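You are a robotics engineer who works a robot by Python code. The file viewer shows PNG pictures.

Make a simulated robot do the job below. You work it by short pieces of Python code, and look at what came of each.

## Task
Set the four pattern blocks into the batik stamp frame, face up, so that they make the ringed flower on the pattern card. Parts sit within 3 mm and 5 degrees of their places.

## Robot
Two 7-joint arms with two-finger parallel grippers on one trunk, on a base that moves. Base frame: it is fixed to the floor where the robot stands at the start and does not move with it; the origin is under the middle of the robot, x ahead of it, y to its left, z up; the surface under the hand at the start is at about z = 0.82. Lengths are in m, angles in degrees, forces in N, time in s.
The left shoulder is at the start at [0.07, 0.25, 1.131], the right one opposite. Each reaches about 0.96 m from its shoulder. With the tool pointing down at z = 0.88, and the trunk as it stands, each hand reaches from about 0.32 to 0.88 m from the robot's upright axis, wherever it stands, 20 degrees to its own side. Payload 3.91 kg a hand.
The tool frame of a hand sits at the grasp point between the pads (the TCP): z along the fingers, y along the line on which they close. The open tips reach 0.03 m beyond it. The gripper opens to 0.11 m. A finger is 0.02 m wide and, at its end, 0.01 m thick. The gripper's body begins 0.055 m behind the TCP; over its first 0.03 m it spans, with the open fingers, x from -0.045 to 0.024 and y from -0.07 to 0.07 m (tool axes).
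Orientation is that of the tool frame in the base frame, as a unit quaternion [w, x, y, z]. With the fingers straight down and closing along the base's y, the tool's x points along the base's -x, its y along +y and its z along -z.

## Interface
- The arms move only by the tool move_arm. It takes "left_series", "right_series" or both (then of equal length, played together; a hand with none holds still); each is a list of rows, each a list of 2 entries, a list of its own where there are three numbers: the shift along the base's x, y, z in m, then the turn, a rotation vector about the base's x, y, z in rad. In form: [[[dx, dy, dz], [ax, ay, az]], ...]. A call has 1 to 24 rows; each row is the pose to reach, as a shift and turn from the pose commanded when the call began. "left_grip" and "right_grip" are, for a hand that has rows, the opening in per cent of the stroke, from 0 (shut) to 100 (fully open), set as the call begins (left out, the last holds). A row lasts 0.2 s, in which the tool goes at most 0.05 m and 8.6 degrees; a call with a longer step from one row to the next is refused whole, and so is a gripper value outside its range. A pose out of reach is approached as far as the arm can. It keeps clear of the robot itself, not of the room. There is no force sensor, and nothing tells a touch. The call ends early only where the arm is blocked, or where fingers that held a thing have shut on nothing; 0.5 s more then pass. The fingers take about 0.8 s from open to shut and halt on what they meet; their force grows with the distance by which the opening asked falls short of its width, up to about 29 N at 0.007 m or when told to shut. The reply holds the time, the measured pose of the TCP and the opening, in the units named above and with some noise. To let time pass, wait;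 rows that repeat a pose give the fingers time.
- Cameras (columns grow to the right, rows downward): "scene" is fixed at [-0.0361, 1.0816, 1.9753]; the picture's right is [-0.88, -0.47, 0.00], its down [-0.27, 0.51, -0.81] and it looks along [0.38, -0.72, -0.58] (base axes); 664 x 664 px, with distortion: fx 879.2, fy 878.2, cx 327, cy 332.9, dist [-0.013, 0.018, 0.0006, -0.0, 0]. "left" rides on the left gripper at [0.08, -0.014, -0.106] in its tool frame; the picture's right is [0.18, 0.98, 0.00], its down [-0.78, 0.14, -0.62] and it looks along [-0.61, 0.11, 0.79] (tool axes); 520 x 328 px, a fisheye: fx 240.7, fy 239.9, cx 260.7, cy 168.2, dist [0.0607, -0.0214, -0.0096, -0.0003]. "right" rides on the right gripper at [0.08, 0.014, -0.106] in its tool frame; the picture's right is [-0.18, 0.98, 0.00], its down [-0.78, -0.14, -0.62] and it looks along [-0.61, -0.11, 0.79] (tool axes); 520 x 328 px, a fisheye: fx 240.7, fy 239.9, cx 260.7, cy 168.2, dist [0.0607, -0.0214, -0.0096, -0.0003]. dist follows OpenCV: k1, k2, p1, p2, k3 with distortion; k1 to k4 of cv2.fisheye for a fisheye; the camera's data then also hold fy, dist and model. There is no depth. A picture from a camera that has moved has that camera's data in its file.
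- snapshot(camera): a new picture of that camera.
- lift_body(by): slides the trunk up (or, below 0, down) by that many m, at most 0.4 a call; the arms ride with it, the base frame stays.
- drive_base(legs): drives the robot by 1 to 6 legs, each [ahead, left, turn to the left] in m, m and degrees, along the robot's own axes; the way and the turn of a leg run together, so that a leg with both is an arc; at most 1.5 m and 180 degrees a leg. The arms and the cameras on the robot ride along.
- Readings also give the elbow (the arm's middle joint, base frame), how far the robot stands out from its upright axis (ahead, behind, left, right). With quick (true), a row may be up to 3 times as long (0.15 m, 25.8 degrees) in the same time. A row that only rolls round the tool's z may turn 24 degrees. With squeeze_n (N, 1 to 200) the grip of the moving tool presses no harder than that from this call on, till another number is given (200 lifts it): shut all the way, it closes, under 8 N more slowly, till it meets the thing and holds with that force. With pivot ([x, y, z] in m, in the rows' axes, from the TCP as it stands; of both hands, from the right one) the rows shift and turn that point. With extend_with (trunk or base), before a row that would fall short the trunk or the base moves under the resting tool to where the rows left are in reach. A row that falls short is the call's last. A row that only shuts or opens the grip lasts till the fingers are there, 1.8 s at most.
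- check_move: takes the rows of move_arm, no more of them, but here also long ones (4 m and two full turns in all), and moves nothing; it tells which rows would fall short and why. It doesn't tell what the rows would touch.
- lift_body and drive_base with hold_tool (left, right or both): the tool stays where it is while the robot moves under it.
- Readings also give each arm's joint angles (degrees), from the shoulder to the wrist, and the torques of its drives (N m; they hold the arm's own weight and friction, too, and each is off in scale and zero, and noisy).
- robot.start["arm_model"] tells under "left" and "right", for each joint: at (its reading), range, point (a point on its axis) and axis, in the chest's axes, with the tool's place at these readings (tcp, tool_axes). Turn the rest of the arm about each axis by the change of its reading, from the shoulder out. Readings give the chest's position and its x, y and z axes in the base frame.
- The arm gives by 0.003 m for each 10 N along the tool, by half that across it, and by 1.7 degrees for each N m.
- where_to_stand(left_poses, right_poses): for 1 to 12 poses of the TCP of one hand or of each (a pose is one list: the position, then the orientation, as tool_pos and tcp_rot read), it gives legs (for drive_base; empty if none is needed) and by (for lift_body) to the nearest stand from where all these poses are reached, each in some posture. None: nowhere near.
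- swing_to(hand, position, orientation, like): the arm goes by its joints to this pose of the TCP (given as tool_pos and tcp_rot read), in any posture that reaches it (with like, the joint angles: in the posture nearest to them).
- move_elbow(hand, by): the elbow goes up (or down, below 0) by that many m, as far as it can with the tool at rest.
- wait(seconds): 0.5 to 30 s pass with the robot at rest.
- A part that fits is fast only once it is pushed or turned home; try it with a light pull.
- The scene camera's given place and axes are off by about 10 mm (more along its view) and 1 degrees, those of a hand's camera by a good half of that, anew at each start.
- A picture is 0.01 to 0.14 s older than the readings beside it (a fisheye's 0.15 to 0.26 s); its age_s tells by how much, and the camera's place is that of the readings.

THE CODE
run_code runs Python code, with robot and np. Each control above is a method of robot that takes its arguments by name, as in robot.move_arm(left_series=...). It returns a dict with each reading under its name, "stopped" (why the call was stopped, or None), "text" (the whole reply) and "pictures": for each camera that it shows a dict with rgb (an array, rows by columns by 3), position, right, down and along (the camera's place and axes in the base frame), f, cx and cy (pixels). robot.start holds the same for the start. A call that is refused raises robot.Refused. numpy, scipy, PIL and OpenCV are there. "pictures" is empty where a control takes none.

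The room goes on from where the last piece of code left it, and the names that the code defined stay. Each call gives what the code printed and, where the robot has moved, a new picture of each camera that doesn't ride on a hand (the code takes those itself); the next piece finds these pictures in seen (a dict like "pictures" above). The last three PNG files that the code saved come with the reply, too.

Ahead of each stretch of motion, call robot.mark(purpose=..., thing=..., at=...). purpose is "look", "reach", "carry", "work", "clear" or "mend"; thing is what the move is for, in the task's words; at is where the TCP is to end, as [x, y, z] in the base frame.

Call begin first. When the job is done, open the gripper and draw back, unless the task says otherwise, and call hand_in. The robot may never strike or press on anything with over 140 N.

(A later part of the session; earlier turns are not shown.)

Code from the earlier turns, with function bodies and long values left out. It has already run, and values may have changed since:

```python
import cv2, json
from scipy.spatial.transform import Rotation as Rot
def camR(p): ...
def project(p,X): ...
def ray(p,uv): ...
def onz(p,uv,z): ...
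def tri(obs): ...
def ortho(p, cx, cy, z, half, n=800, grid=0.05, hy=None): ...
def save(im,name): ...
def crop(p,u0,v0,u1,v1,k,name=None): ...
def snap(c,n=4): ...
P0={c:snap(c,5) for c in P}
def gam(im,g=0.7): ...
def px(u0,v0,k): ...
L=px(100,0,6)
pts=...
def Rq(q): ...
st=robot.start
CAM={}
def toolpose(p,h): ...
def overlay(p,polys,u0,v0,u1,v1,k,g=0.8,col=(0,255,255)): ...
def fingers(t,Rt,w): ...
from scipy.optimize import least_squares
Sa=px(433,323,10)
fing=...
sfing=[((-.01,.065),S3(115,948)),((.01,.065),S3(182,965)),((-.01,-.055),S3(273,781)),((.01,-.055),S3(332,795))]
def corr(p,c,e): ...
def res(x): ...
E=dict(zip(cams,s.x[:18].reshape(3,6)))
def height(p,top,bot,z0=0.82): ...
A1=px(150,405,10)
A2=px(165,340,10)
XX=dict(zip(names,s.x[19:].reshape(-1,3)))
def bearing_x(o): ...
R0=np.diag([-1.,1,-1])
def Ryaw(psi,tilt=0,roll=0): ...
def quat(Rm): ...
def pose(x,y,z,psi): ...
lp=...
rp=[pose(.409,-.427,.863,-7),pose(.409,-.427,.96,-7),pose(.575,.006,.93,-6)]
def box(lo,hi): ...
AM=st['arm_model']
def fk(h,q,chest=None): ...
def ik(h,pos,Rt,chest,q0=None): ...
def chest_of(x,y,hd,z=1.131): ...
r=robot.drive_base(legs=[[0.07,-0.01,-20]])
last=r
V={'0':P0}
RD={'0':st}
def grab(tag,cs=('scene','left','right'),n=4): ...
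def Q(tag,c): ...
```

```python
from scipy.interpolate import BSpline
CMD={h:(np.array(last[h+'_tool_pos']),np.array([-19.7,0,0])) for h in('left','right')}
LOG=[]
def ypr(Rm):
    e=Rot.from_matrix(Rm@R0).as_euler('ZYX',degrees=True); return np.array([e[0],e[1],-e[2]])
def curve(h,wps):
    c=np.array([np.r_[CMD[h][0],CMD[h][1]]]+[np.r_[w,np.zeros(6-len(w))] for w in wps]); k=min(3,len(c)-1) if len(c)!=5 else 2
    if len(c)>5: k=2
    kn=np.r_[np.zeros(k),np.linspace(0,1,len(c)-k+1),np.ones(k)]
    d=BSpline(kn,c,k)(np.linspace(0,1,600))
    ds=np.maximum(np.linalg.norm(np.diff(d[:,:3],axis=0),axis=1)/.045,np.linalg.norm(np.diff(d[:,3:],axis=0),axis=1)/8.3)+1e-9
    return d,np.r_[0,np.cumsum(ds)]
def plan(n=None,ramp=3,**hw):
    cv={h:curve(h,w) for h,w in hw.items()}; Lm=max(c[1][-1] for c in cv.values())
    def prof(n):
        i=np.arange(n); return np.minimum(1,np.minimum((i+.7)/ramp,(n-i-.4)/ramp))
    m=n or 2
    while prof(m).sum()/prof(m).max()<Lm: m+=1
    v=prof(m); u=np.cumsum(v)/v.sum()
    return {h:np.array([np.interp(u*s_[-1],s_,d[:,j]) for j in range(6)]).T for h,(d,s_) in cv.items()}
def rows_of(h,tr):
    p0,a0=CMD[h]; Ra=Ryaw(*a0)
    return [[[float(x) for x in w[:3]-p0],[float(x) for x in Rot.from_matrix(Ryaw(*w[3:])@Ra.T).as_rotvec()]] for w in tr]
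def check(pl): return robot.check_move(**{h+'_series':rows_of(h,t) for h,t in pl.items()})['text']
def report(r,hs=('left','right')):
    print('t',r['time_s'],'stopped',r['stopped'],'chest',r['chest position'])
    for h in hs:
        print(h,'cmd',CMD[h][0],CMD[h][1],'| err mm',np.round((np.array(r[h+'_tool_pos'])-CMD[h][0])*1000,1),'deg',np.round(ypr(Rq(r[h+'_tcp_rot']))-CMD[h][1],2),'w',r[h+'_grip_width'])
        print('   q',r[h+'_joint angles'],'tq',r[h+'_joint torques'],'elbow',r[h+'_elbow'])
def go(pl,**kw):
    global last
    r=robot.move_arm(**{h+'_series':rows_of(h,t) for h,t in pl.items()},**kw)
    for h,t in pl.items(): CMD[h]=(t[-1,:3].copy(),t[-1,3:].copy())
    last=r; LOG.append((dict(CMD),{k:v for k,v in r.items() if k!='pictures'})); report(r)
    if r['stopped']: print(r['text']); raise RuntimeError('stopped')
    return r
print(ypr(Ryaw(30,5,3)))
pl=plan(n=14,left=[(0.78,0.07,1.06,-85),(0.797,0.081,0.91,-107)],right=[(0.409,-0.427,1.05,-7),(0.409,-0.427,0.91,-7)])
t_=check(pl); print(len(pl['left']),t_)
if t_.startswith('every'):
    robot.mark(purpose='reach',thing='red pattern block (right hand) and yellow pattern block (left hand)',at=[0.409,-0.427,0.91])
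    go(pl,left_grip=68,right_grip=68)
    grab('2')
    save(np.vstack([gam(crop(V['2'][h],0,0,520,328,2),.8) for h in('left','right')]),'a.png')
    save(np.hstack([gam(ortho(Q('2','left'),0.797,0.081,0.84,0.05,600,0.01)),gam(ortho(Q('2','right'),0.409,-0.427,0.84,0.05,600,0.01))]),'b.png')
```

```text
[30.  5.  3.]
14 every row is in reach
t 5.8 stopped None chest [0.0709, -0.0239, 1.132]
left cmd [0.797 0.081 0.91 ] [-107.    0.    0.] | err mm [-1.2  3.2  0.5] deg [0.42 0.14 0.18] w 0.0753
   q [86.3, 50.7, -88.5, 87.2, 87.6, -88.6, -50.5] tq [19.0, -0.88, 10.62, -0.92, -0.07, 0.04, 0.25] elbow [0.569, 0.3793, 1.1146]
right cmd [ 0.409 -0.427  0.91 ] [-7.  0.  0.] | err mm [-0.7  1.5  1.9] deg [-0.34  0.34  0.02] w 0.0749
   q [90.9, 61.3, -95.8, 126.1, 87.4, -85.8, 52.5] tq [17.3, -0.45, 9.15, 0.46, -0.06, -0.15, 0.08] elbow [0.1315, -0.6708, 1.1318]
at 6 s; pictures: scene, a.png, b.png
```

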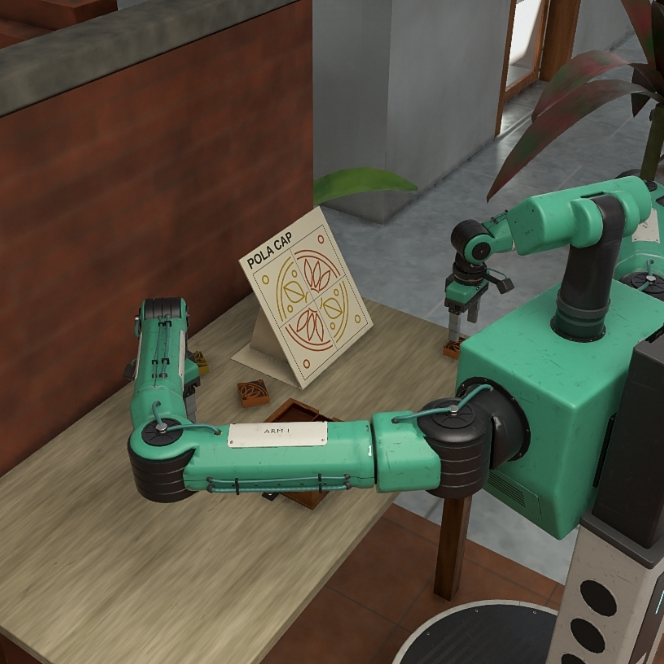

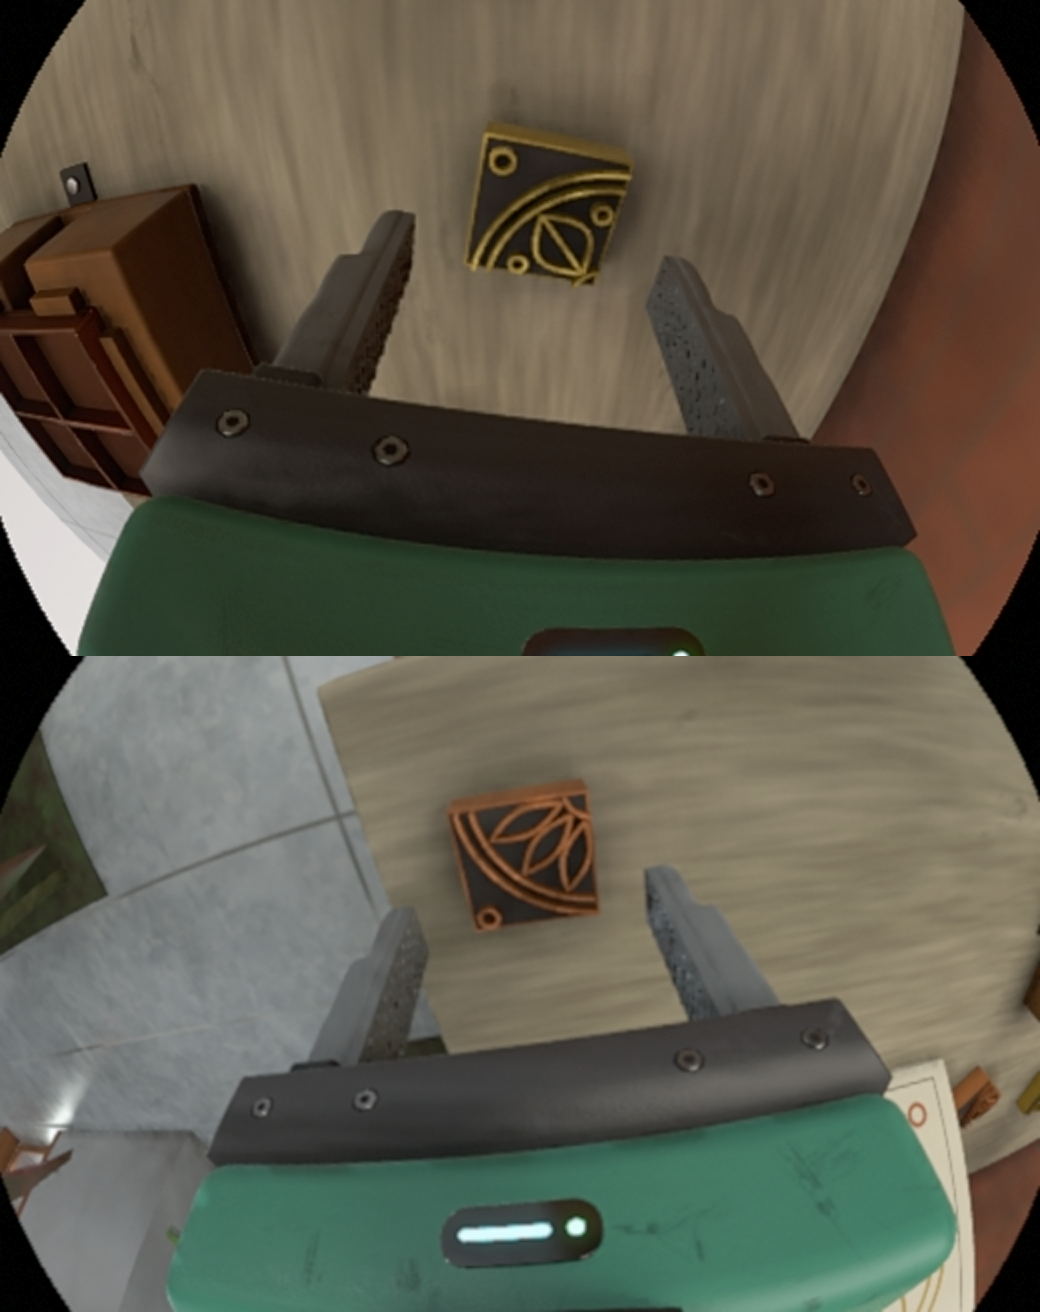

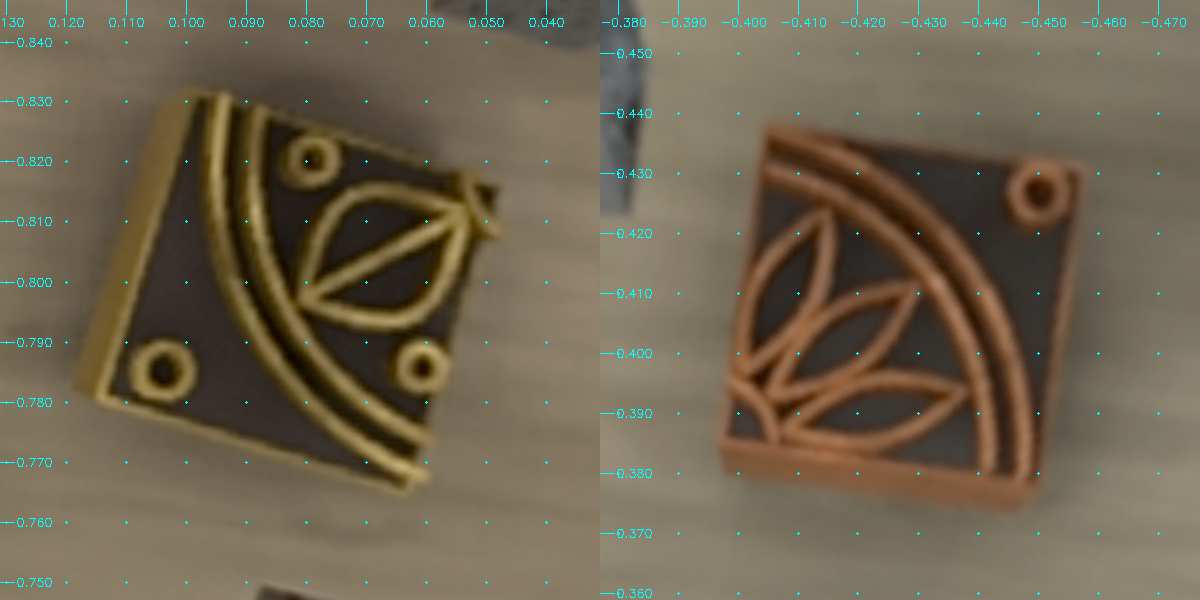

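```python
def tile(items,k,ncol,name,g=0.75):
    # items: (picture,u0,v0,size); returns a function from tile pixels to picture pixels
    sz=items[0][3]*k; nrow=-(-len(items)//ncol); out=np.zeros((nrow*sz,ncol*sz,3),np.uint8)
    for i,(p,u0,v0,s_) in enumerate(items):
        M=np.array([[1/k,0,u0+.5/k-.5],[0,1/k,v0+.5/k-.5]])
        out[i//ncol*sz:(i//ncol+1)*sz,i%ncol*sz:(i%ncol+1)*sz]=gam(cv2.warpAffine(p['rgb'],M,(sz,sz),flags=cv2.INTER_CUBIC|cv2.WARP_INVERSE_MAP),g)
    save(out,name)
    def f(u,v):
        i=int(v//sz)*ncol+int(u//sz); return px(items[i][1],items[i][2],k)(u%sz,v%sz)
    return f
Ta=tile([(V['2']['left'],225,52,100),(V['2']['right'],212,50,100),(V['2']['left'],0,72,100),(V['2']['left'],0,150,100)],6,2,'a.png',.65)
Tb=tile([(V['2']['left'],180,95,50),(V['2']['left'],312,118,50),(V['2']['right'],180,115,50),(V['2']['right'],310,95,50)],10,2,'b.png',.65)
Tc=tile([(V['1']['left'],218,72,50),(V['1']['left'],306,93,50),(V['1']['left'],224,142,50),(V['1']['left'],238,0,50),(V['1']['left'],318,0,50),(V['1']['right'],236,0,50)],8,3,'c.png',.7)
```

```text
at 6 s; pictures: a.png, b.png, c.png
```

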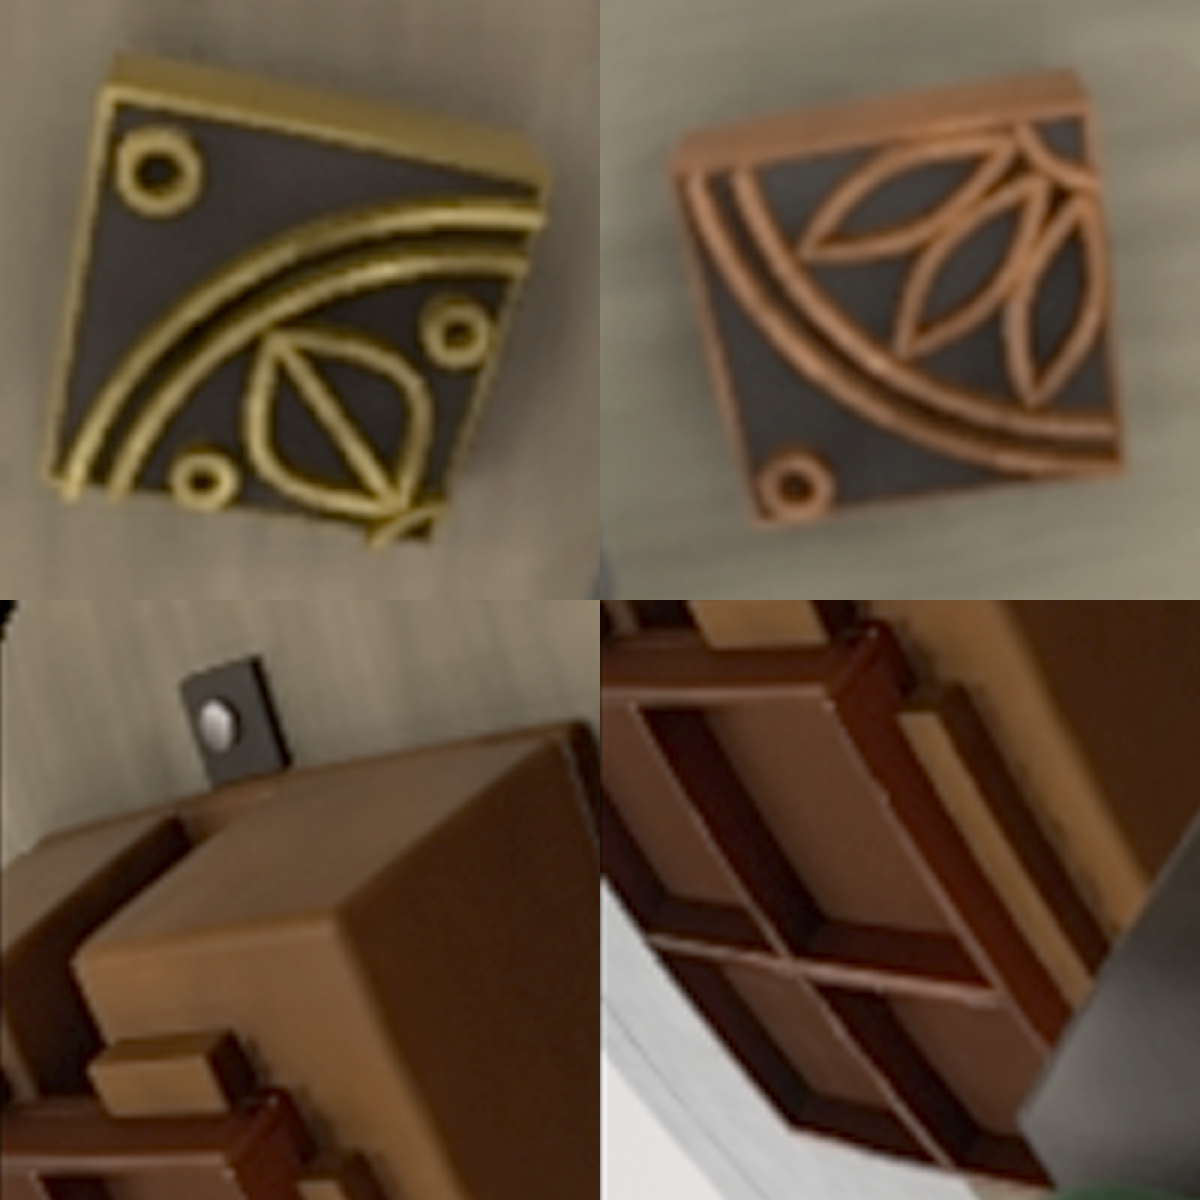

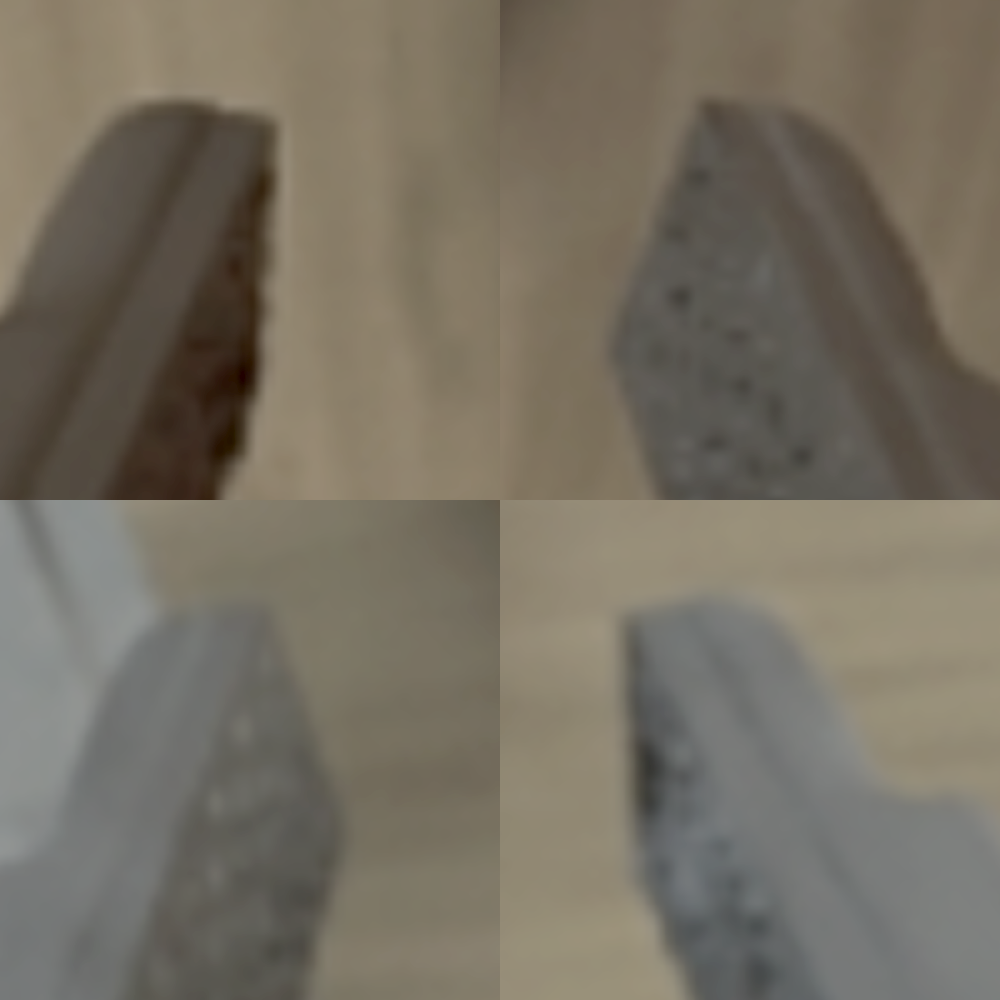

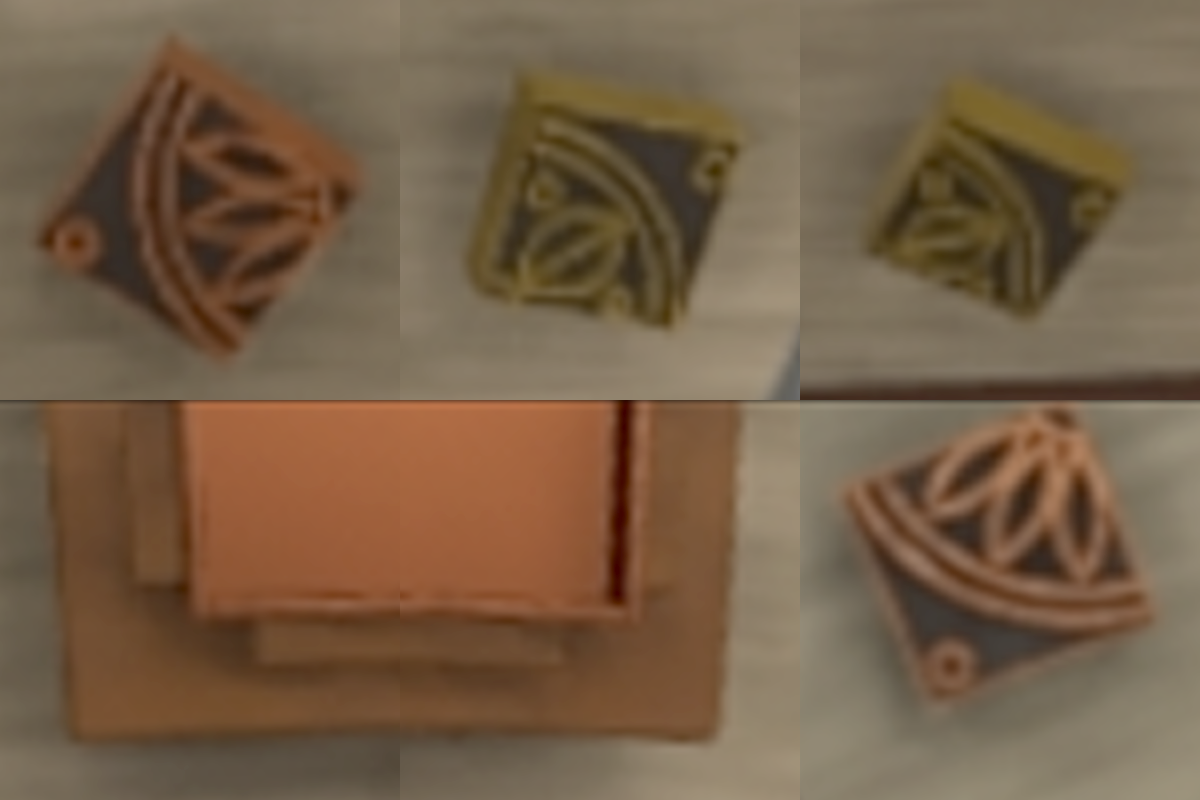

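```python
PAR={};PRI={};OBS=[]
def par(k,v,sig=None,mu=None):
    PAR[k]=np.atleast_1d(np.array(v,float))
    if sig is not None: PRI[k]=(PAR[k].copy() if mu is None else np.array(mu,float),np.array(sig,float))
par('Escene',E['scene'],[.012]*3+[.017]*3,np.zeros(6))
for h in('left','right'): par('E'+h,E[h],[.006]*3+[.01]*3,np.zeros(6))
par('tip',.03,.001); par('fw',.01,.0005); par('zt',.82,.003); par('a',.052,.003); par('hb',.02,.003); par('dot',[.02,.003],[.003,.002]); par('circ',[-.018,.005],.01)
par('frame',[.5495,.038,np.radians(-6),.898]); par('fsz',[.0585,.060],.003)
for b,v in dict(Y1=(.797,.081,118),Y2=(.892,-.103,96),R1=(.7275,-.084,-90),R2=(.409,-.427,-52)).items(): par(b,[v[0],v[1],np.radians(v[2]-45)])
def rz(a): c,s=np.cos(a),np.sin(a); return np.array([[c,-s,0],[s,c,0],[0,0,1]])
SG=np.array([(1,1),(-1,1),(-1,-1),(1,-1)])
def blocal(p,k):
    if k=='dot': return np.array([p['dot'][0],p['dot'][0],p['hb'][0]+p['dot'][1]])
    if k=='c1': return np.array([p['circ'][0],p['circ'][1],p['hb'][0]+p['dot'][1]])
    if k=='c3': return np.array([p['circ'][1],p['circ'][0],p['hb'][0]+p['dot'][1]])
    return np.r_[SG[int(k[1])]*p['a'][0]/2,p['hb'][0] if k[0]=='t' else 0]
def ob(tag,c,fn,uv,sig=.5,name=''):
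    if c!='scene' and f'N{tag}{c}' not in PAR: par(f'N{tag}{c}',np.zeros(6),[.0005]*3+[.0025]*3)
    OBS.append((tag,c,fn,np.array(uv),sig,name))
def obblock(tag,c,b,T,sig=.5,**kw):
    for k,uv in kw.items(): ob(tag,c,lambda p,q,k=k:rz(p[b][2])@blocal(p,k)+[p[b][0],p[b][1],p['zt'][0] if len(p[b])==3 else p[b][3]],T(*uv),sig,b+k)
FP=dict(ctr=(0,0,0),F=(1,0,0),N=(-1,0,0),L=(0,1,0),R=(0,-1,0),FR=(1,-1,1),FL=(1,1,1),NR=(-1,-1,1),NL=(-1,1,1))
def fw_(p,v): f=p['frame']; return rz(f[2])@v+[f[0],f[1],f[3]]
def obframe(tag,c,T,sig=.5,**kw):
    for k,uv in kw.items(): ob(tag,c,lambda p,q,k=k:fw_(p,np.r_[np.array(FP[k][:2])*p['fsz'][FP[k][2]],0]),T(*uv),sig,'fr'+k)
def obfree(tag,c,k,uv,sig=.5): ob(tag,c,lambda p,q:p[k],uv,sig,k)
def obfing(tag,h,w,T,sig=.6,**kw):
    for k,uv in kw.items():
        sx=1 if k[0]=='f' else -1; sy=1 if k[1]=='p' else -1
        ob(tag,h,lambda p,q,sx=sx,sy=sy:q['tool'][0]+q['tool'][1]@[sx*p['fw'][0],sy*w/2,p['tip'][0]],T(*uv),sig if sx>0 else sig*2,'fing'+k)
I=lambda u,v:np.array([u,v])
for k,o in pts.items():
    for c,uv in o.items():
        if k in FP: obframe('0',c,I,.7,**{k:uv})
        elif k=='R2dot': obblock('0',c,'R2',I,dot=uv)
        else:
            if k not in PAR: par(k,XX[k])
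            obfree('0',c,k,uv)
for h in fing: obfing('0',h,.11,I,**dict(zip(['fm','bm','fp','bp'],[f[1] for f in fing[h]])))
tr0=toolpose(P0['right'],'right')
for xy,uv in sfing: ob('0','scene',lambda p,q,xy=xy:tr0[0]+tr0[1]@[*xy,p['tip'][0]],uv,1.2,'sfing')
obfing('2','left',.075,Tb,fm=(280,120),fp=(698,96),bp=(608,352))
obfing('2','right',.075,Tb,fm=(268,598),bm=(350,835),fp=(618,612),bp=(636,875))
obblock('2','left','Y1',Ta,t0=(100,85),t1=(42,478),t2=(433,545),t3=(553,170),b0=(116,50),b3=(533,133),dot=(158,172),c1=(203,480),c3=(457,333))
obblock('2','right','R2',Ta,t0=(752,531),t1=(1131,470),t2=(1093,98),t3=(668,163),b2=(1076,66),b3=(684,132),dot=(797,487))
obblock('1','left','R1',Tc,t0=(32,243),t1=(224,365),t2=(366,188),b3=(172,33),dot=(74,243))
obblock('1','left','Y1',Tc,t0=(748,138),t2=(487,296),t3=(677,332),b1=(517,68),dot=(714,168),c1=(544,188))
obblock('1','left','Y2',Tc,t0=(1135,181),t2=(862,252),t3=(1036,325),b1=(955,72),b0=(1136,148),dot=(1091,206))
obblock('1','right','R2',Tc,t0=(932,712),t1=(1160,620),t3=(836,491),dot=(952,665))
obframe('1','left',Tc,FR=(193,619),FL=(641,620)); obfree('1','left','restFR',Tc(70,742)); obfree('1','left','restFL',Tc(719,742))
obframe('2','left',Ta,.8,ctr=(790,965),FL=(835,690),F=(1000,1000),N=(648,940),L=(628,695),NR=(790,1133)); obfree('2','left','restFL',Ta(335,912),.8)
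obblock('0','scene','Y1',A1,.4,t0=(252,352),b0=(260,428),t3=(81,218),b3=(88,290),dot=(255,300))
obblock('0','scene','Y2',A2,.4,t0=(185,315),b0=(191,388),t3=(111,166),dot=(210,270))
obblock('0','scene','R2',Sa,.4,t2=(330,325),b2=(324,397),t1=(106,240),b1=(102,308))
obblock('0','left','Y1',L,t2=(481,978),t3=(612,1032),b1=(533,843),b0=(672,890),dot=(637,937))
obblock('0','left','R1',L,t0=(35,722),b3=(141,613),b2=(247,722),dot=(59,729))
def noisy(tag,c,p):
    v=V[tag][c]
    if c=='scene': return corr(v,c,p['Escene'])
    if 'tp' not in v: v['tp']=toolpose(v,c)
    t,Rt=v['tp']; n=p.get(f'N{tag}{c}',np.zeros(6)); e=p['E'+c]; c0,Rc0=CAM[c]
    t=t+n[:3]; Rt=cv2.Rodrigues(n[3:])[0]@Rt
    q=dict(v); q['position']=t+Rt@(c0+e[:3]); q['right'],q['down'],q['along']=Rc0@cv2.Rodrigues(e[3:])[0].T@Rt.T; q['tool']=(t,Rt)
    return q
def Q(tag,c): return noisy(tag,c,PAR)
EXTRA=[lambda p:(lambda z:(z-z.mean())/.0005)(np.array([p[k][2] for k in ['restFR','restFL','restNR','restNL']])),lambda p:[(p['cBL'][2]-p['cBR'][2])/.0005,(p['dBL'][2]-p['dBR'][2])/.0005]]
def solve(show=()):
    ks=list(PAR); ix=np.cumsum([0]+[len(PAR[k]) for k in ks])
    un=lambda x:{k:x[ix[i]:ix[i+1]] for i,k in enumerate(ks)}
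    G={}
    for o in OBS: G.setdefault(o[:2],[]).append(o)
    order=[o for g in G.values() for o in g]
    def f(x):
        p=un(x); r=[]
        for key,g in G.items():
            q=noisy(*key,p); r.append(((project(q,np.array([o[2](p,q) for o in g]))-[o[3] for o in g])/np.array([o[4] for o in g])[:,None]).ravel())
        for k,(mu,sg) in PRI.items(): r.append((p[k]-mu)/sg)
        for e in EXTRA: r.append(np.array(e(p)))
        return np.concatenate(r)
    s=least_squares(f,np.concatenate([PAR[k] for k in ks]),loss='soft_l1',f_scale=1.5,x_scale='jac',max_nfev=30,ftol=1e-5)
    PAR.update(un(s.x)); sd=un(np.sqrt(np.diag(np.linalg.pinv(s.jac.T@s.jac))))
    r=s.fun[:2*len(order)].reshape(-1,2); print('rms',np.sqrt((r**2).mean()))
    for o,x in zip(order,r):
        if np.abs(x).max()>2.5: print('  off',o[0],o[1],o[5],np.round(x*o[4],1))
    for k in show: print(k,PAR[k],'+-',sd[k])
solve(['Eleft','Eright','tip','fw','zt','a','hb','dot','frame','fsz','Y1','Y2','R1','R2']+[k for k in PAR if k[0]=='N'])
```

```text
rms 0.6359680803784671
  off 2 left Y1b3 [-1.6  0.1]
Eleft [-0.0105 -0.0033  0.0079 -0.0044 -0.0049 -0.0026] +- [0.0005 0.0004 0.0011 0.0021 0.0028 0.0021]
Eright [-0.0047 -0.0048 -0.0028 -0.004  -0.0082 -0.0017] +- [0.0006 0.0005 0.0011 0.0027 0.0031 0.0028]
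tip [0.03] +- [0.0009]
fw [0.0096] +- [0.0002]
zt [0.8199] +- [0.0012]
a [0.0549] +- [0.0002]
hb [0.0185] +- [0.0005]
dot [0.0194 0.0043] +- [0.0002 0.0005]
frame [ 0.5506  0.0392 -0.1084  0.8982] +- [0.0006 0.0005 0.0042 0.0012]
fsz [0.0576 0.0599] +- [0.0008 0.0003]
Y1 [0.7985 0.0806 1.2716] +- [0.0006 0.0005 0.0045]
Y2 [ 0.892  -0.1038  0.8989] +- [0.0009 0.0008 0.012 ]
R1 [ 0.7296 -0.0835 -2.3713] +- [0.0007 0.0007 0.0108]
R2 [ 0.4088 -0.4273 -1.7081] +- [0.0006 0.0006 0.0056]
N0left [ 0.0002 -0.0001  0.0003  0.0003 -0.0015 -0.0007] +- [0.0005 0.0005 0.0005 0.0019 0.0023 0.0018]
N0right [ 0.0001 -0.0001  0.0002  0.0008 -0.0013 -0.0019] +- [0.0005 0.0005 0.0005 0.0021 0.0022 0.0025]
N2left [ 0.     -0.0001 -0.0004 -0.0004 -0.0004 -0.    ] +- [0.0005 0.0005 0.0005 0.0024 0.0023 0.002 ]
N2right [ 0.0003 -0.0001 -0.      0.0002 -0.0001  0.0006] +- [0.0005 0.0005 0.0005 0.0024 0.0025 0.0025]
N1left [-0.001   0.0001  0.0001  0.0005  0.002   0.0009] +- [0.0008 0.0005 0.0005 0.002  0.0024 0.002 ]
N1right [-0.0001  0.      0.      0.0003  0.0007 -0.0002] +- [0.0005 0.0005 0.0005 0.002  0.0021 0.0025]
at 6 s; pictures: none, as the robot has not moved
```

```python
def where(tag,h):
    t,Rt=toolpose(V[tag][h],h); print(h,'pos',t,'ang',np.round(ypr(Rt),2),'err mm',np.round((t-CMD[h][0])*1000,1),np.round(ypr(Rt)-CMD[h][1],2)); return t,ypr(Rt)
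for h in('left','right'): where('2',h)
for i in range(3):
    for h in('left','right'):
        p=robot.snapshot(camera=h)['pictures'][h]; t,Rt=toolpose(p,h); print(h,t,ypr(Rt),p['age_s'],np.abs(p['rgb'].astype(float)-V['2'][h]['rgb']).mean())
q=Q('2','left')
def fpolys(p,pk=.056,rib=.002,dep=.012):
    out=[]
    for sx,sy in SG:
        lo=np.minimum([sx*rib/2,sy*rib/2],[sx*(rib/2+pk),sy*(rib/2+pk)])
        out+=[np.array([fw_(p,v) for v in b]) for b in box((*lo,-dep),(*(lo+pk),0))]
    return out
save(np.hstack([overlay(q,f,0,145,90,255,7,.55) for f in (fpolys(PAR),[])]),'a.png')
save(overlay(Q('0','scene'),fpolys(PAR),255,395,355,475,11,.55),'b.png')
```

```text
left pos [0.7951 0.084  0.9111] ang [-106.54    0.3     0.22] err mm [-1.9  3.   1.1] [0.46 0.3  0.22]
right pos [ 0.4079 -0.4264  0.9106] ang [-7.2   0.38  0.03] err mm [-1.1  0.6  0.6] [-0.2   0.38  0.03]
left [0.7951 0.084  0.9111] [-106.5396    0.3047    0.2234] 0.223 2.573608505315822
right [ 0.4079 -0.4264  0.9106] [-7.1971  0.3767  0.0344] 0.256 7.371847639149468
left [0.7951 0.084  0.9111] [-106.5396    0.3047    0.2234] 0.223 1.1928314571607255
right [ 0.4079 -0.4264  0.9106] [-7.1971  0.3767  0.0344] 0.256 0.6995974046278924
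left [0.7951 0.084  0.9111] [-106.5396    0.3047    0.2234] 0.223 0.8203662445278299
right [ 0.4079 -0.4264  0.9106] [-7.1971  0.3767  0.0344] 0.256 2.767667292057536
at 6 s; pictures: a.png, b.png
```

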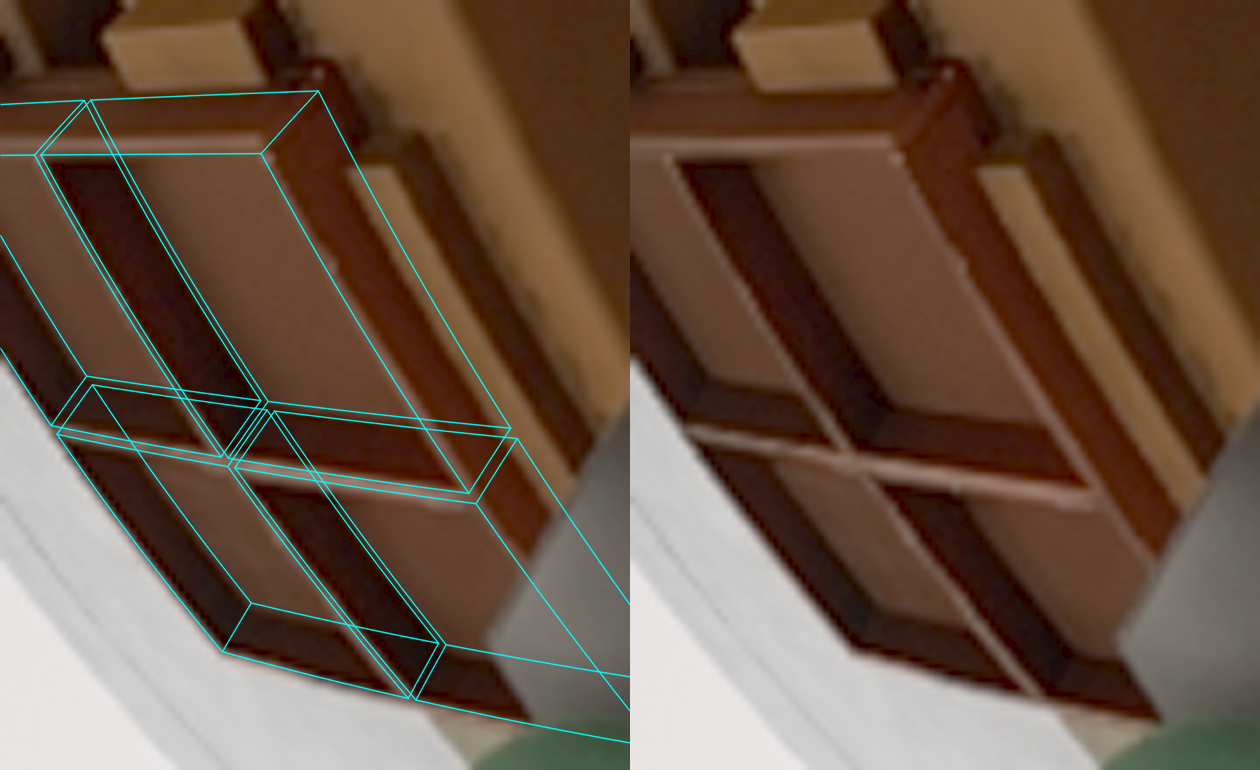

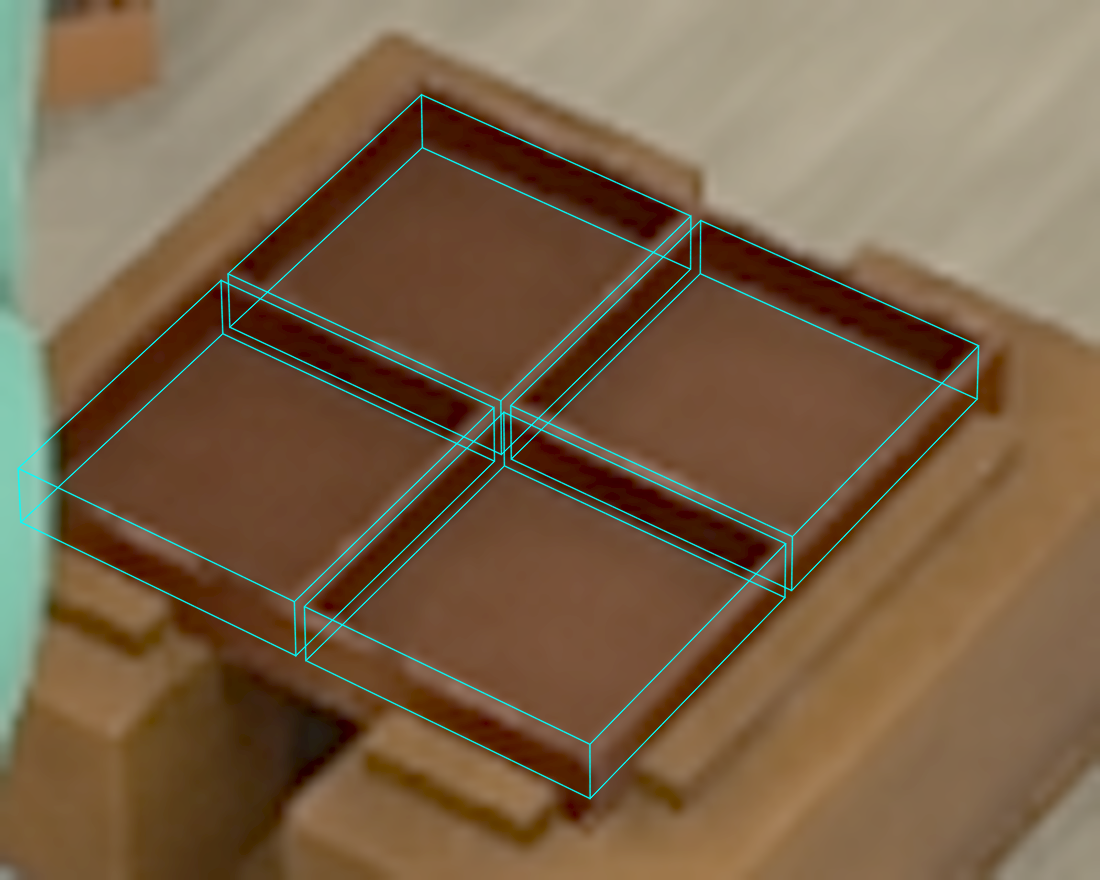

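```python
def rebase(tag,h):
    t,Rt=toolpose(V[tag][h],h); t2=np.array(RD[tag][h+'_tool_pos']); a=ypr(Rt); a2=ypr(Rq(RD[tag][h+'_tcp_rot']))
    CMD[h]=(t*.65+t2*.35,a*.65+a2*.35)
for h in('left','right'): rebase('2',h)
g=[0.4088,-0.4273,0.8612]
robot.mark(purpose='reach',thing='red pattern block',at=g)
go(plan(n=5,ramp=2,right=[(*g[:2],0.885,-7.9),(*g,-7.9)]),right_grip=59)
grab('3',['right']); where('3','right')
def bpolys(p,b,a=None):
    a=a or p['a'][0]; z=p['zt'][0] if len(p[b])==3 else p[b][3]
    return [x@rz(p[b][2]).T+[p[b][0],p[b][1],z] for x in box((-a/2,-a/2,0),(a/2,a/2,p['hb'][0]))]
q=Q('3','right')
save(np.vstack([overlay(q,f,185,55,335,185,6,.7) for f in (bpolys(PAR,'R2')+fingers(*q['tool'],last['right_grip_width']),[])]),'a.png')
```

```text
t 7.2 stopped None chest [0.071, -0.0239, 1.132]
left cmd [0.7954 0.084  0.9109] [-106.5541    0.246     0.2095] | err mm [ 0.4  0.2 -0.5] deg [-0.03 -0.11 -0.03] w 0.0753
   q [86.3, 50.7, -88.5, 87.2, 87.6, -88.6, -50.5] tq [18.55, -0.87, 10.46, -1.13, -0.13, 0.09, 0.24] elbow [0.569, 0.3793, 1.1146]
right cmd [ 0.4088 -0.4273  0.8612] [-7.9  0.   0. ] | err mm [ 0.9 -0.2 -0.9] deg [ 0.22 -0.12  0.11] w 0.065
   q [85.4, 60.9, -98.1, 125.1, 80.8, -81.3, 53.2] tq [17.65, 0.6, 9.13, 1.12, -0.06, -0.05, -0.01] elbow [0.134, -0.6714, 1.109]
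right pos [ 0.4082 -0.4264  0.8606] ang [-7.58  0.01  0.17] err mm [-0.6  0.9 -0.6] [0.32 0.01 0.17]
at 7 s; pictures: scene, a.png
```

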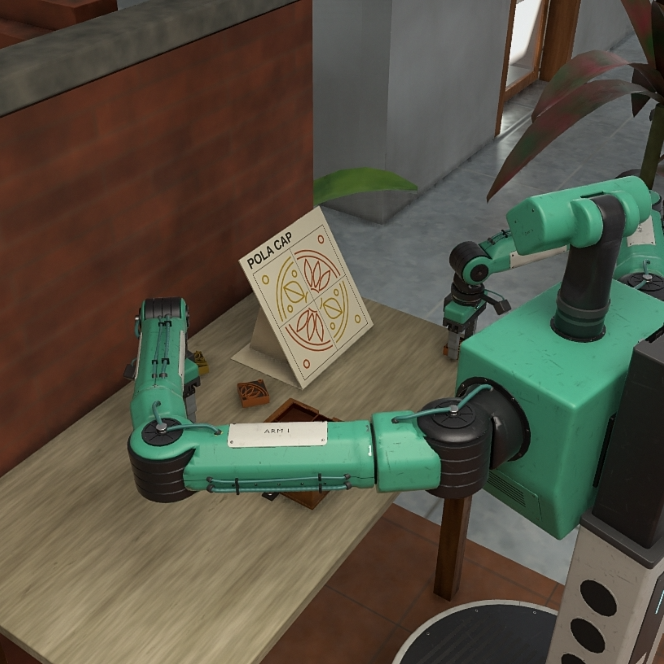

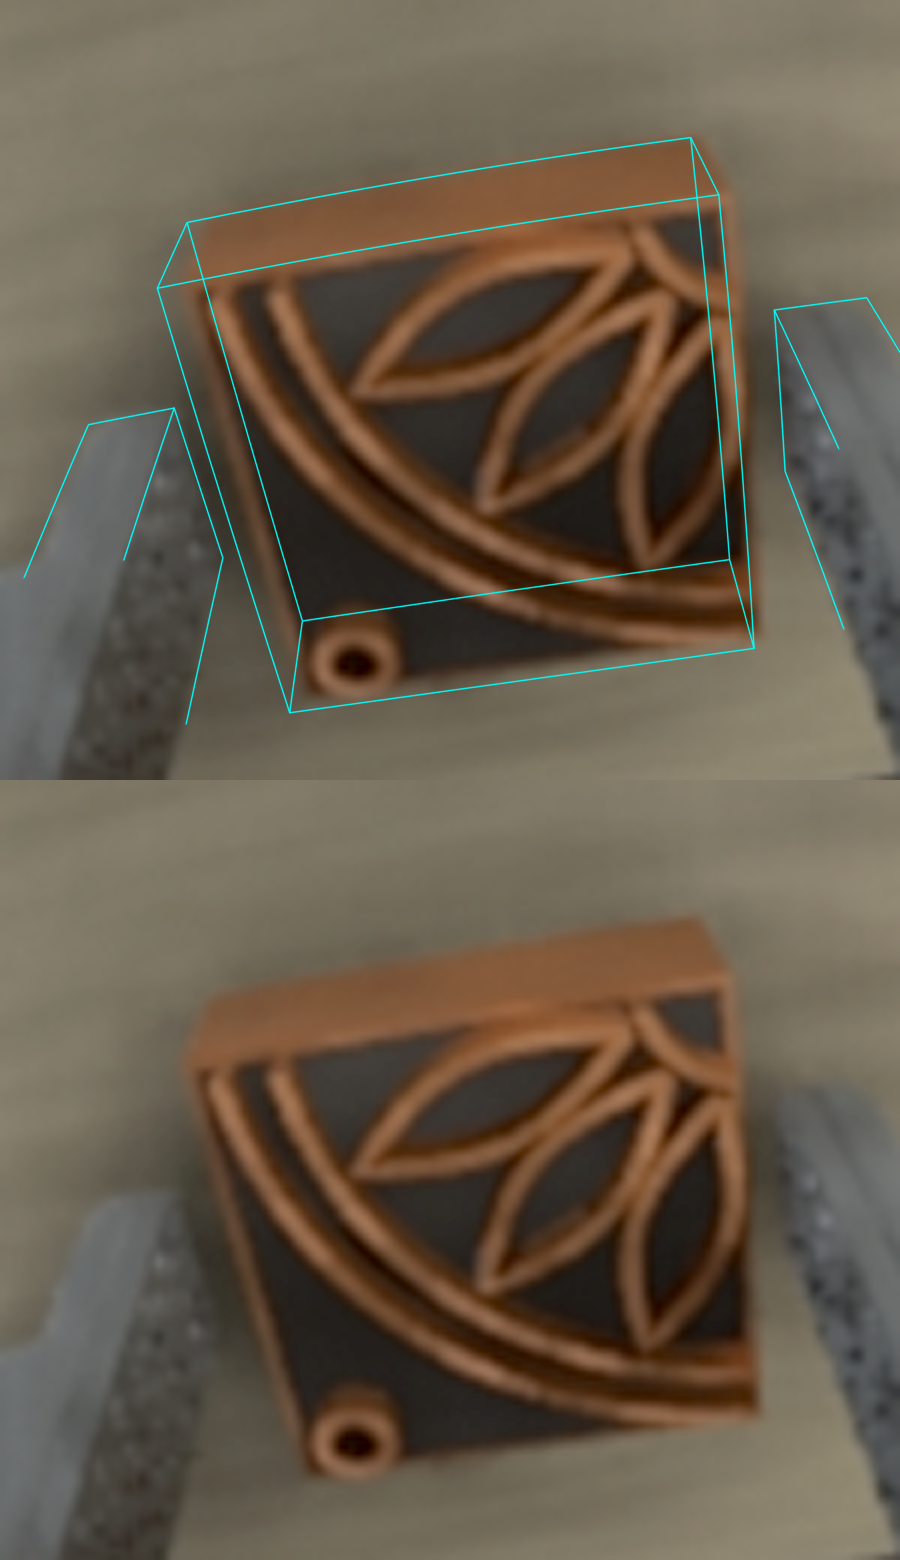

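```python
def ecc(a,b,mask):
    fa,fb=[cv2.GaussianBlur(x[...,0].astype(np.float32),(0,0),2) for x in(a,b)]
    W=np.eye(2,3,dtype=np.float32)
    for sg in (8,3,0):
        A_,B_=[cv2.GaussianBlur(x,(0,0),sg) if sg else x for x in(fa,fb)]
        cc,W=cv2.findTransformECC(A_,B_,W,cv2.MOTION_AFFINE,(3,200,1e-6),mask,1)
    return cc,W
ims=[]
for z in (0.838,0.8425,0.847):
    a,b=[ortho(Q(t,'right'),0.4088,-0.4273,z,0.04,400,0) for t in('2','3')]
    m=np.zeros((400,400),np.uint8); m[80:320,80:320]=1
    cc,W=ecc(a,b,m); print(z,cc,W[:,:2].ravel(),(W@[200,200,1]-200)*.2); ims.append(np.vstack([a,b]))
save(gam(np.hstack(ims)),'a.png')
```

```text
0.838 0.9447918024620768 [0.9848 0.0012 0.0002 0.986 ] [-1.9836 -0.2011]
0.8425 0.9329603932227407 [ 0.9753 -0.0014 -0.0003  0.9696] [-2.1339  0.6421]
0.847 0.9179481084689056 [ 0.9643 -0.0021 -0.0007  0.9584] [-2.3098  1.4564]
at 7 s; pictures: a.png
```

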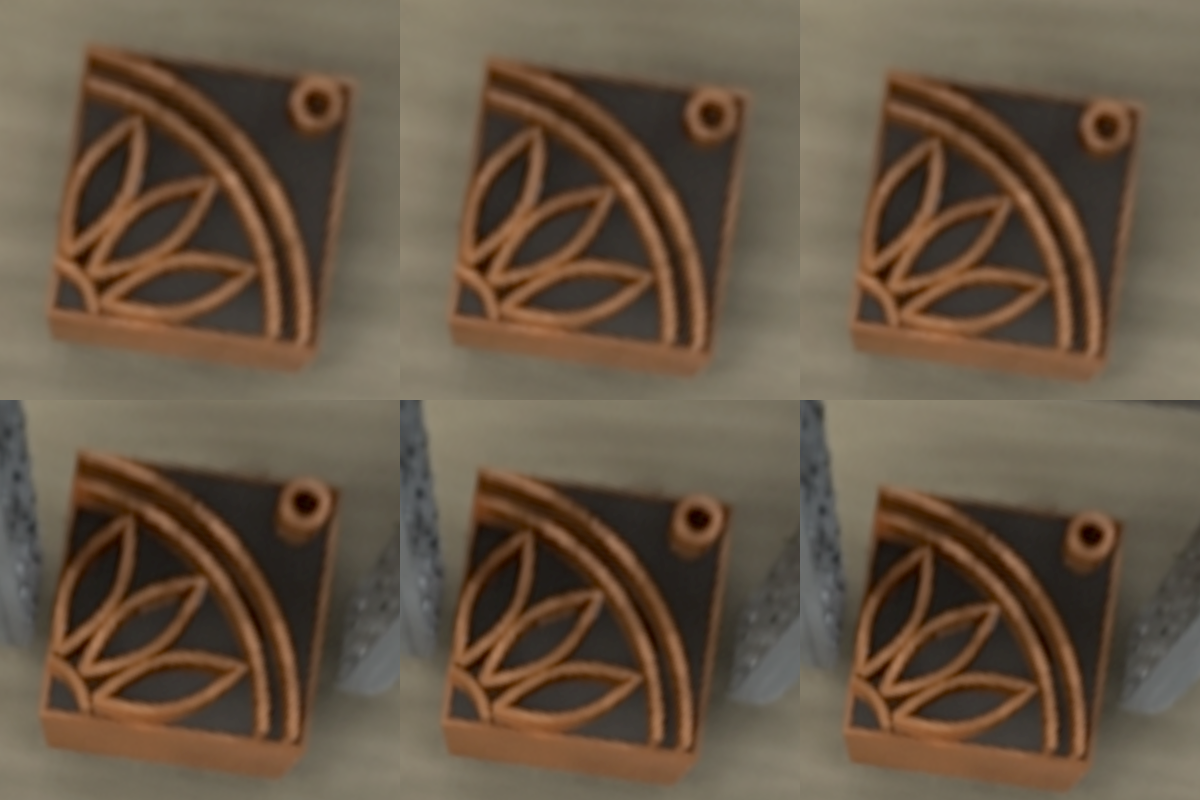

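```python
def rest(s=0.5):
    global last
    last=robot.wait(seconds=s); LOG.append((dict(CMD),{k:v for k,v in last.items() if k!='pictures'}))
rest(); report(last)
grab('4',['left','right']); where('4','right'); where('4','left')
m=np.zeros((400,400),np.uint8); m[80:320,80:320]=1
for t1,t2,h,b in (('3','4','right','R2'),('2','4','right','R2'),('2','4','left','Y1')):
    a_,b_=[ortho(Q(t,h),*PAR[b][:2],0.8425,0.04,400,0) for t in(t1,t2)]
    cc,W=ecc(a_,b_,m); print(t1,t2,h,cc,W[:,:2].ravel(),(W@[200,200,1]-200)*.2)
    q2=dict(Q(t1,h)); q2['rgb']=V[t2][h]['rgb']
    cc,W=ecc(a_,ortho(q2,*PAR[b][:2],0.8425,0.04,400,0),m); print('   same pose',cc,W[:,:2].ravel(),(W@[200,200,1]-200)*.2)
```

```text
t 7.7 stopped None chest [0.0714, -0.0229, 1.1299]
left cmd [0.7954 0.084  0.9109] [-106.5541    0.246     0.2095] | err mm [ 0.4  0.1 -0.6] deg [-0.03  0.05 -0.  ] w 0.0753
   q [86.4, 50.7, -88.5, 87.2, 87.7, -88.7, -50.5] tq [19.06, -0.85, 10.31, -0.45, -0.06, 0.0, 0.23] elbow [0.569, 0.3793, 1.1146]
right cmd [ 0.4088 -0.4273  0.8612] [-7.9  0.   0. ] | err mm [-0.7 -0.1 -0.1] deg [ 0.1  -0.23 -0.02] w 0.065
   q [86.9, 60.9, -99.7, 125.1, 81.2, -80.6, 53.2] tq [13.68, -0.26, 10.68, 2.8, -0.12, -0.52, 0.0] elbow [0.1346, -0.6704, 1.1129]
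right pos [ 0.4095 -0.4272  0.8604] ang [-7.73 -0.21 -0.  ] err mm [ 0.7  0.1 -0.8] [ 0.17 -0.21 -0.  ]
left pos [0.7951 0.0839 0.9109] ang [-106.53    0.32    0.24] err mm [-0.2 -0.1 -0. ] [0.02 0.08 0.03]
3 4 right 0.954030755662279 [ 1.0228 -0.0037  0.0052  1.0254] [ 1.8957 -2.2897]
   same pose 0.951285784677451 [ 1.0243 -0.0009  0.0017  1.0244] [ 1.1243 -1.0337]
2 4 right 0.9418365997083981 [ 0.9988 -0.0029  0.0047  0.999 ] [-0.3132 -1.6838]
   same pose 0.45178478700543667 [ 0.4443  0.4946 -0.4282  0.5145] [ 2.4714 -6.9692]
2 4 left 0.9902080497650543 [ 0.9991 -0.0006 -0.0007  0.9977] [-0.1149 -0.1891]
   same pose 0.9902378089404144 [ 0.9985 -0.001  -0.0006  0.9969] [-0.0913 -0.2675]
at 8 s; pictures: scene
```

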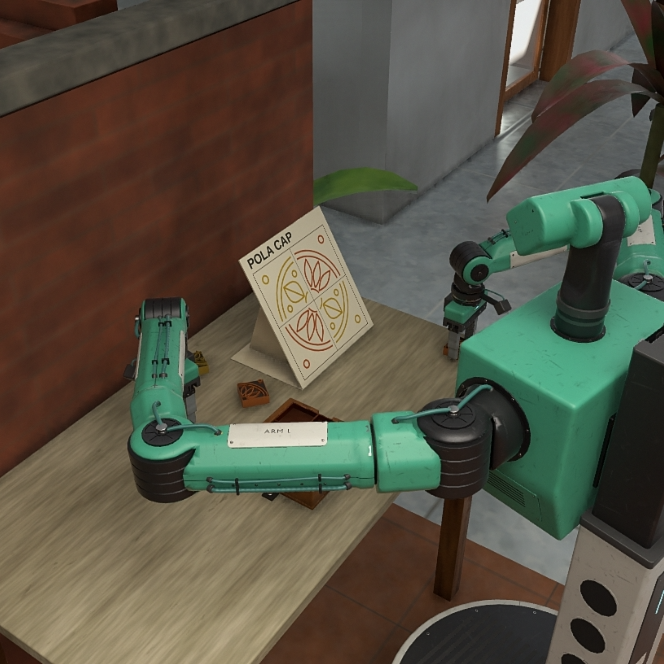

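```python
def hold(h,n=1): return {h:np.array([np.r_[CMD[h][0],CMD[h][1]]]*n)}
go(hold('right'),right_grip=0,squeeze_n=20)
grab('5',['right']); where('5','right')
q=Q('5','right')
save(np.vstack([overlay(q,f,185,55,335,185,6,.7) for f in (bpolys(PAR,'R2')+fingers(*q['tool'],last['right_grip_width']),[])]),'a.png')
```

```text
t 8.6 stopped None chest [0.0715, -0.0228, 1.1294]
left cmd [0.7954 0.084  0.9109] [-106.5541    0.246     0.2095] | err mm [ 0.5  0.2 -0.5] deg [-0.03 -0.11 -0.03] w 0.0753
   q [86.5, 50.7, -88.5, 87.2, 87.7, -88.8, -50.5] tq [18.53, -0.78, 10.39, -1.02, -0.12, 0.04, 0.22] elbow [0.568, 0.3797, 1.1123]
right cmd [ 0.4088 -0.4273  0.8612] [-7.9  0.   0. ] | err mm [-0.6  0.1  0.3] deg [ 0.1  -0.11 -0.01] w 0.0549
   q [87.5, 60.9, -100.2, 125.1, 81.5, -80.4, 53.1] tq [17.2, 0.3, 9.52, 1.7, -0.1, -0.09, -0.05] elbow [0.1349, -0.6723, 1.1174]
right pos [ 0.4091 -0.4268  0.8619] ang [-7.77 -0.11  0.02] err mm [0.3 0.5 0.7] [ 0.13 -0.11  0.02]
at 9 s; pictures: scene, a.png
```

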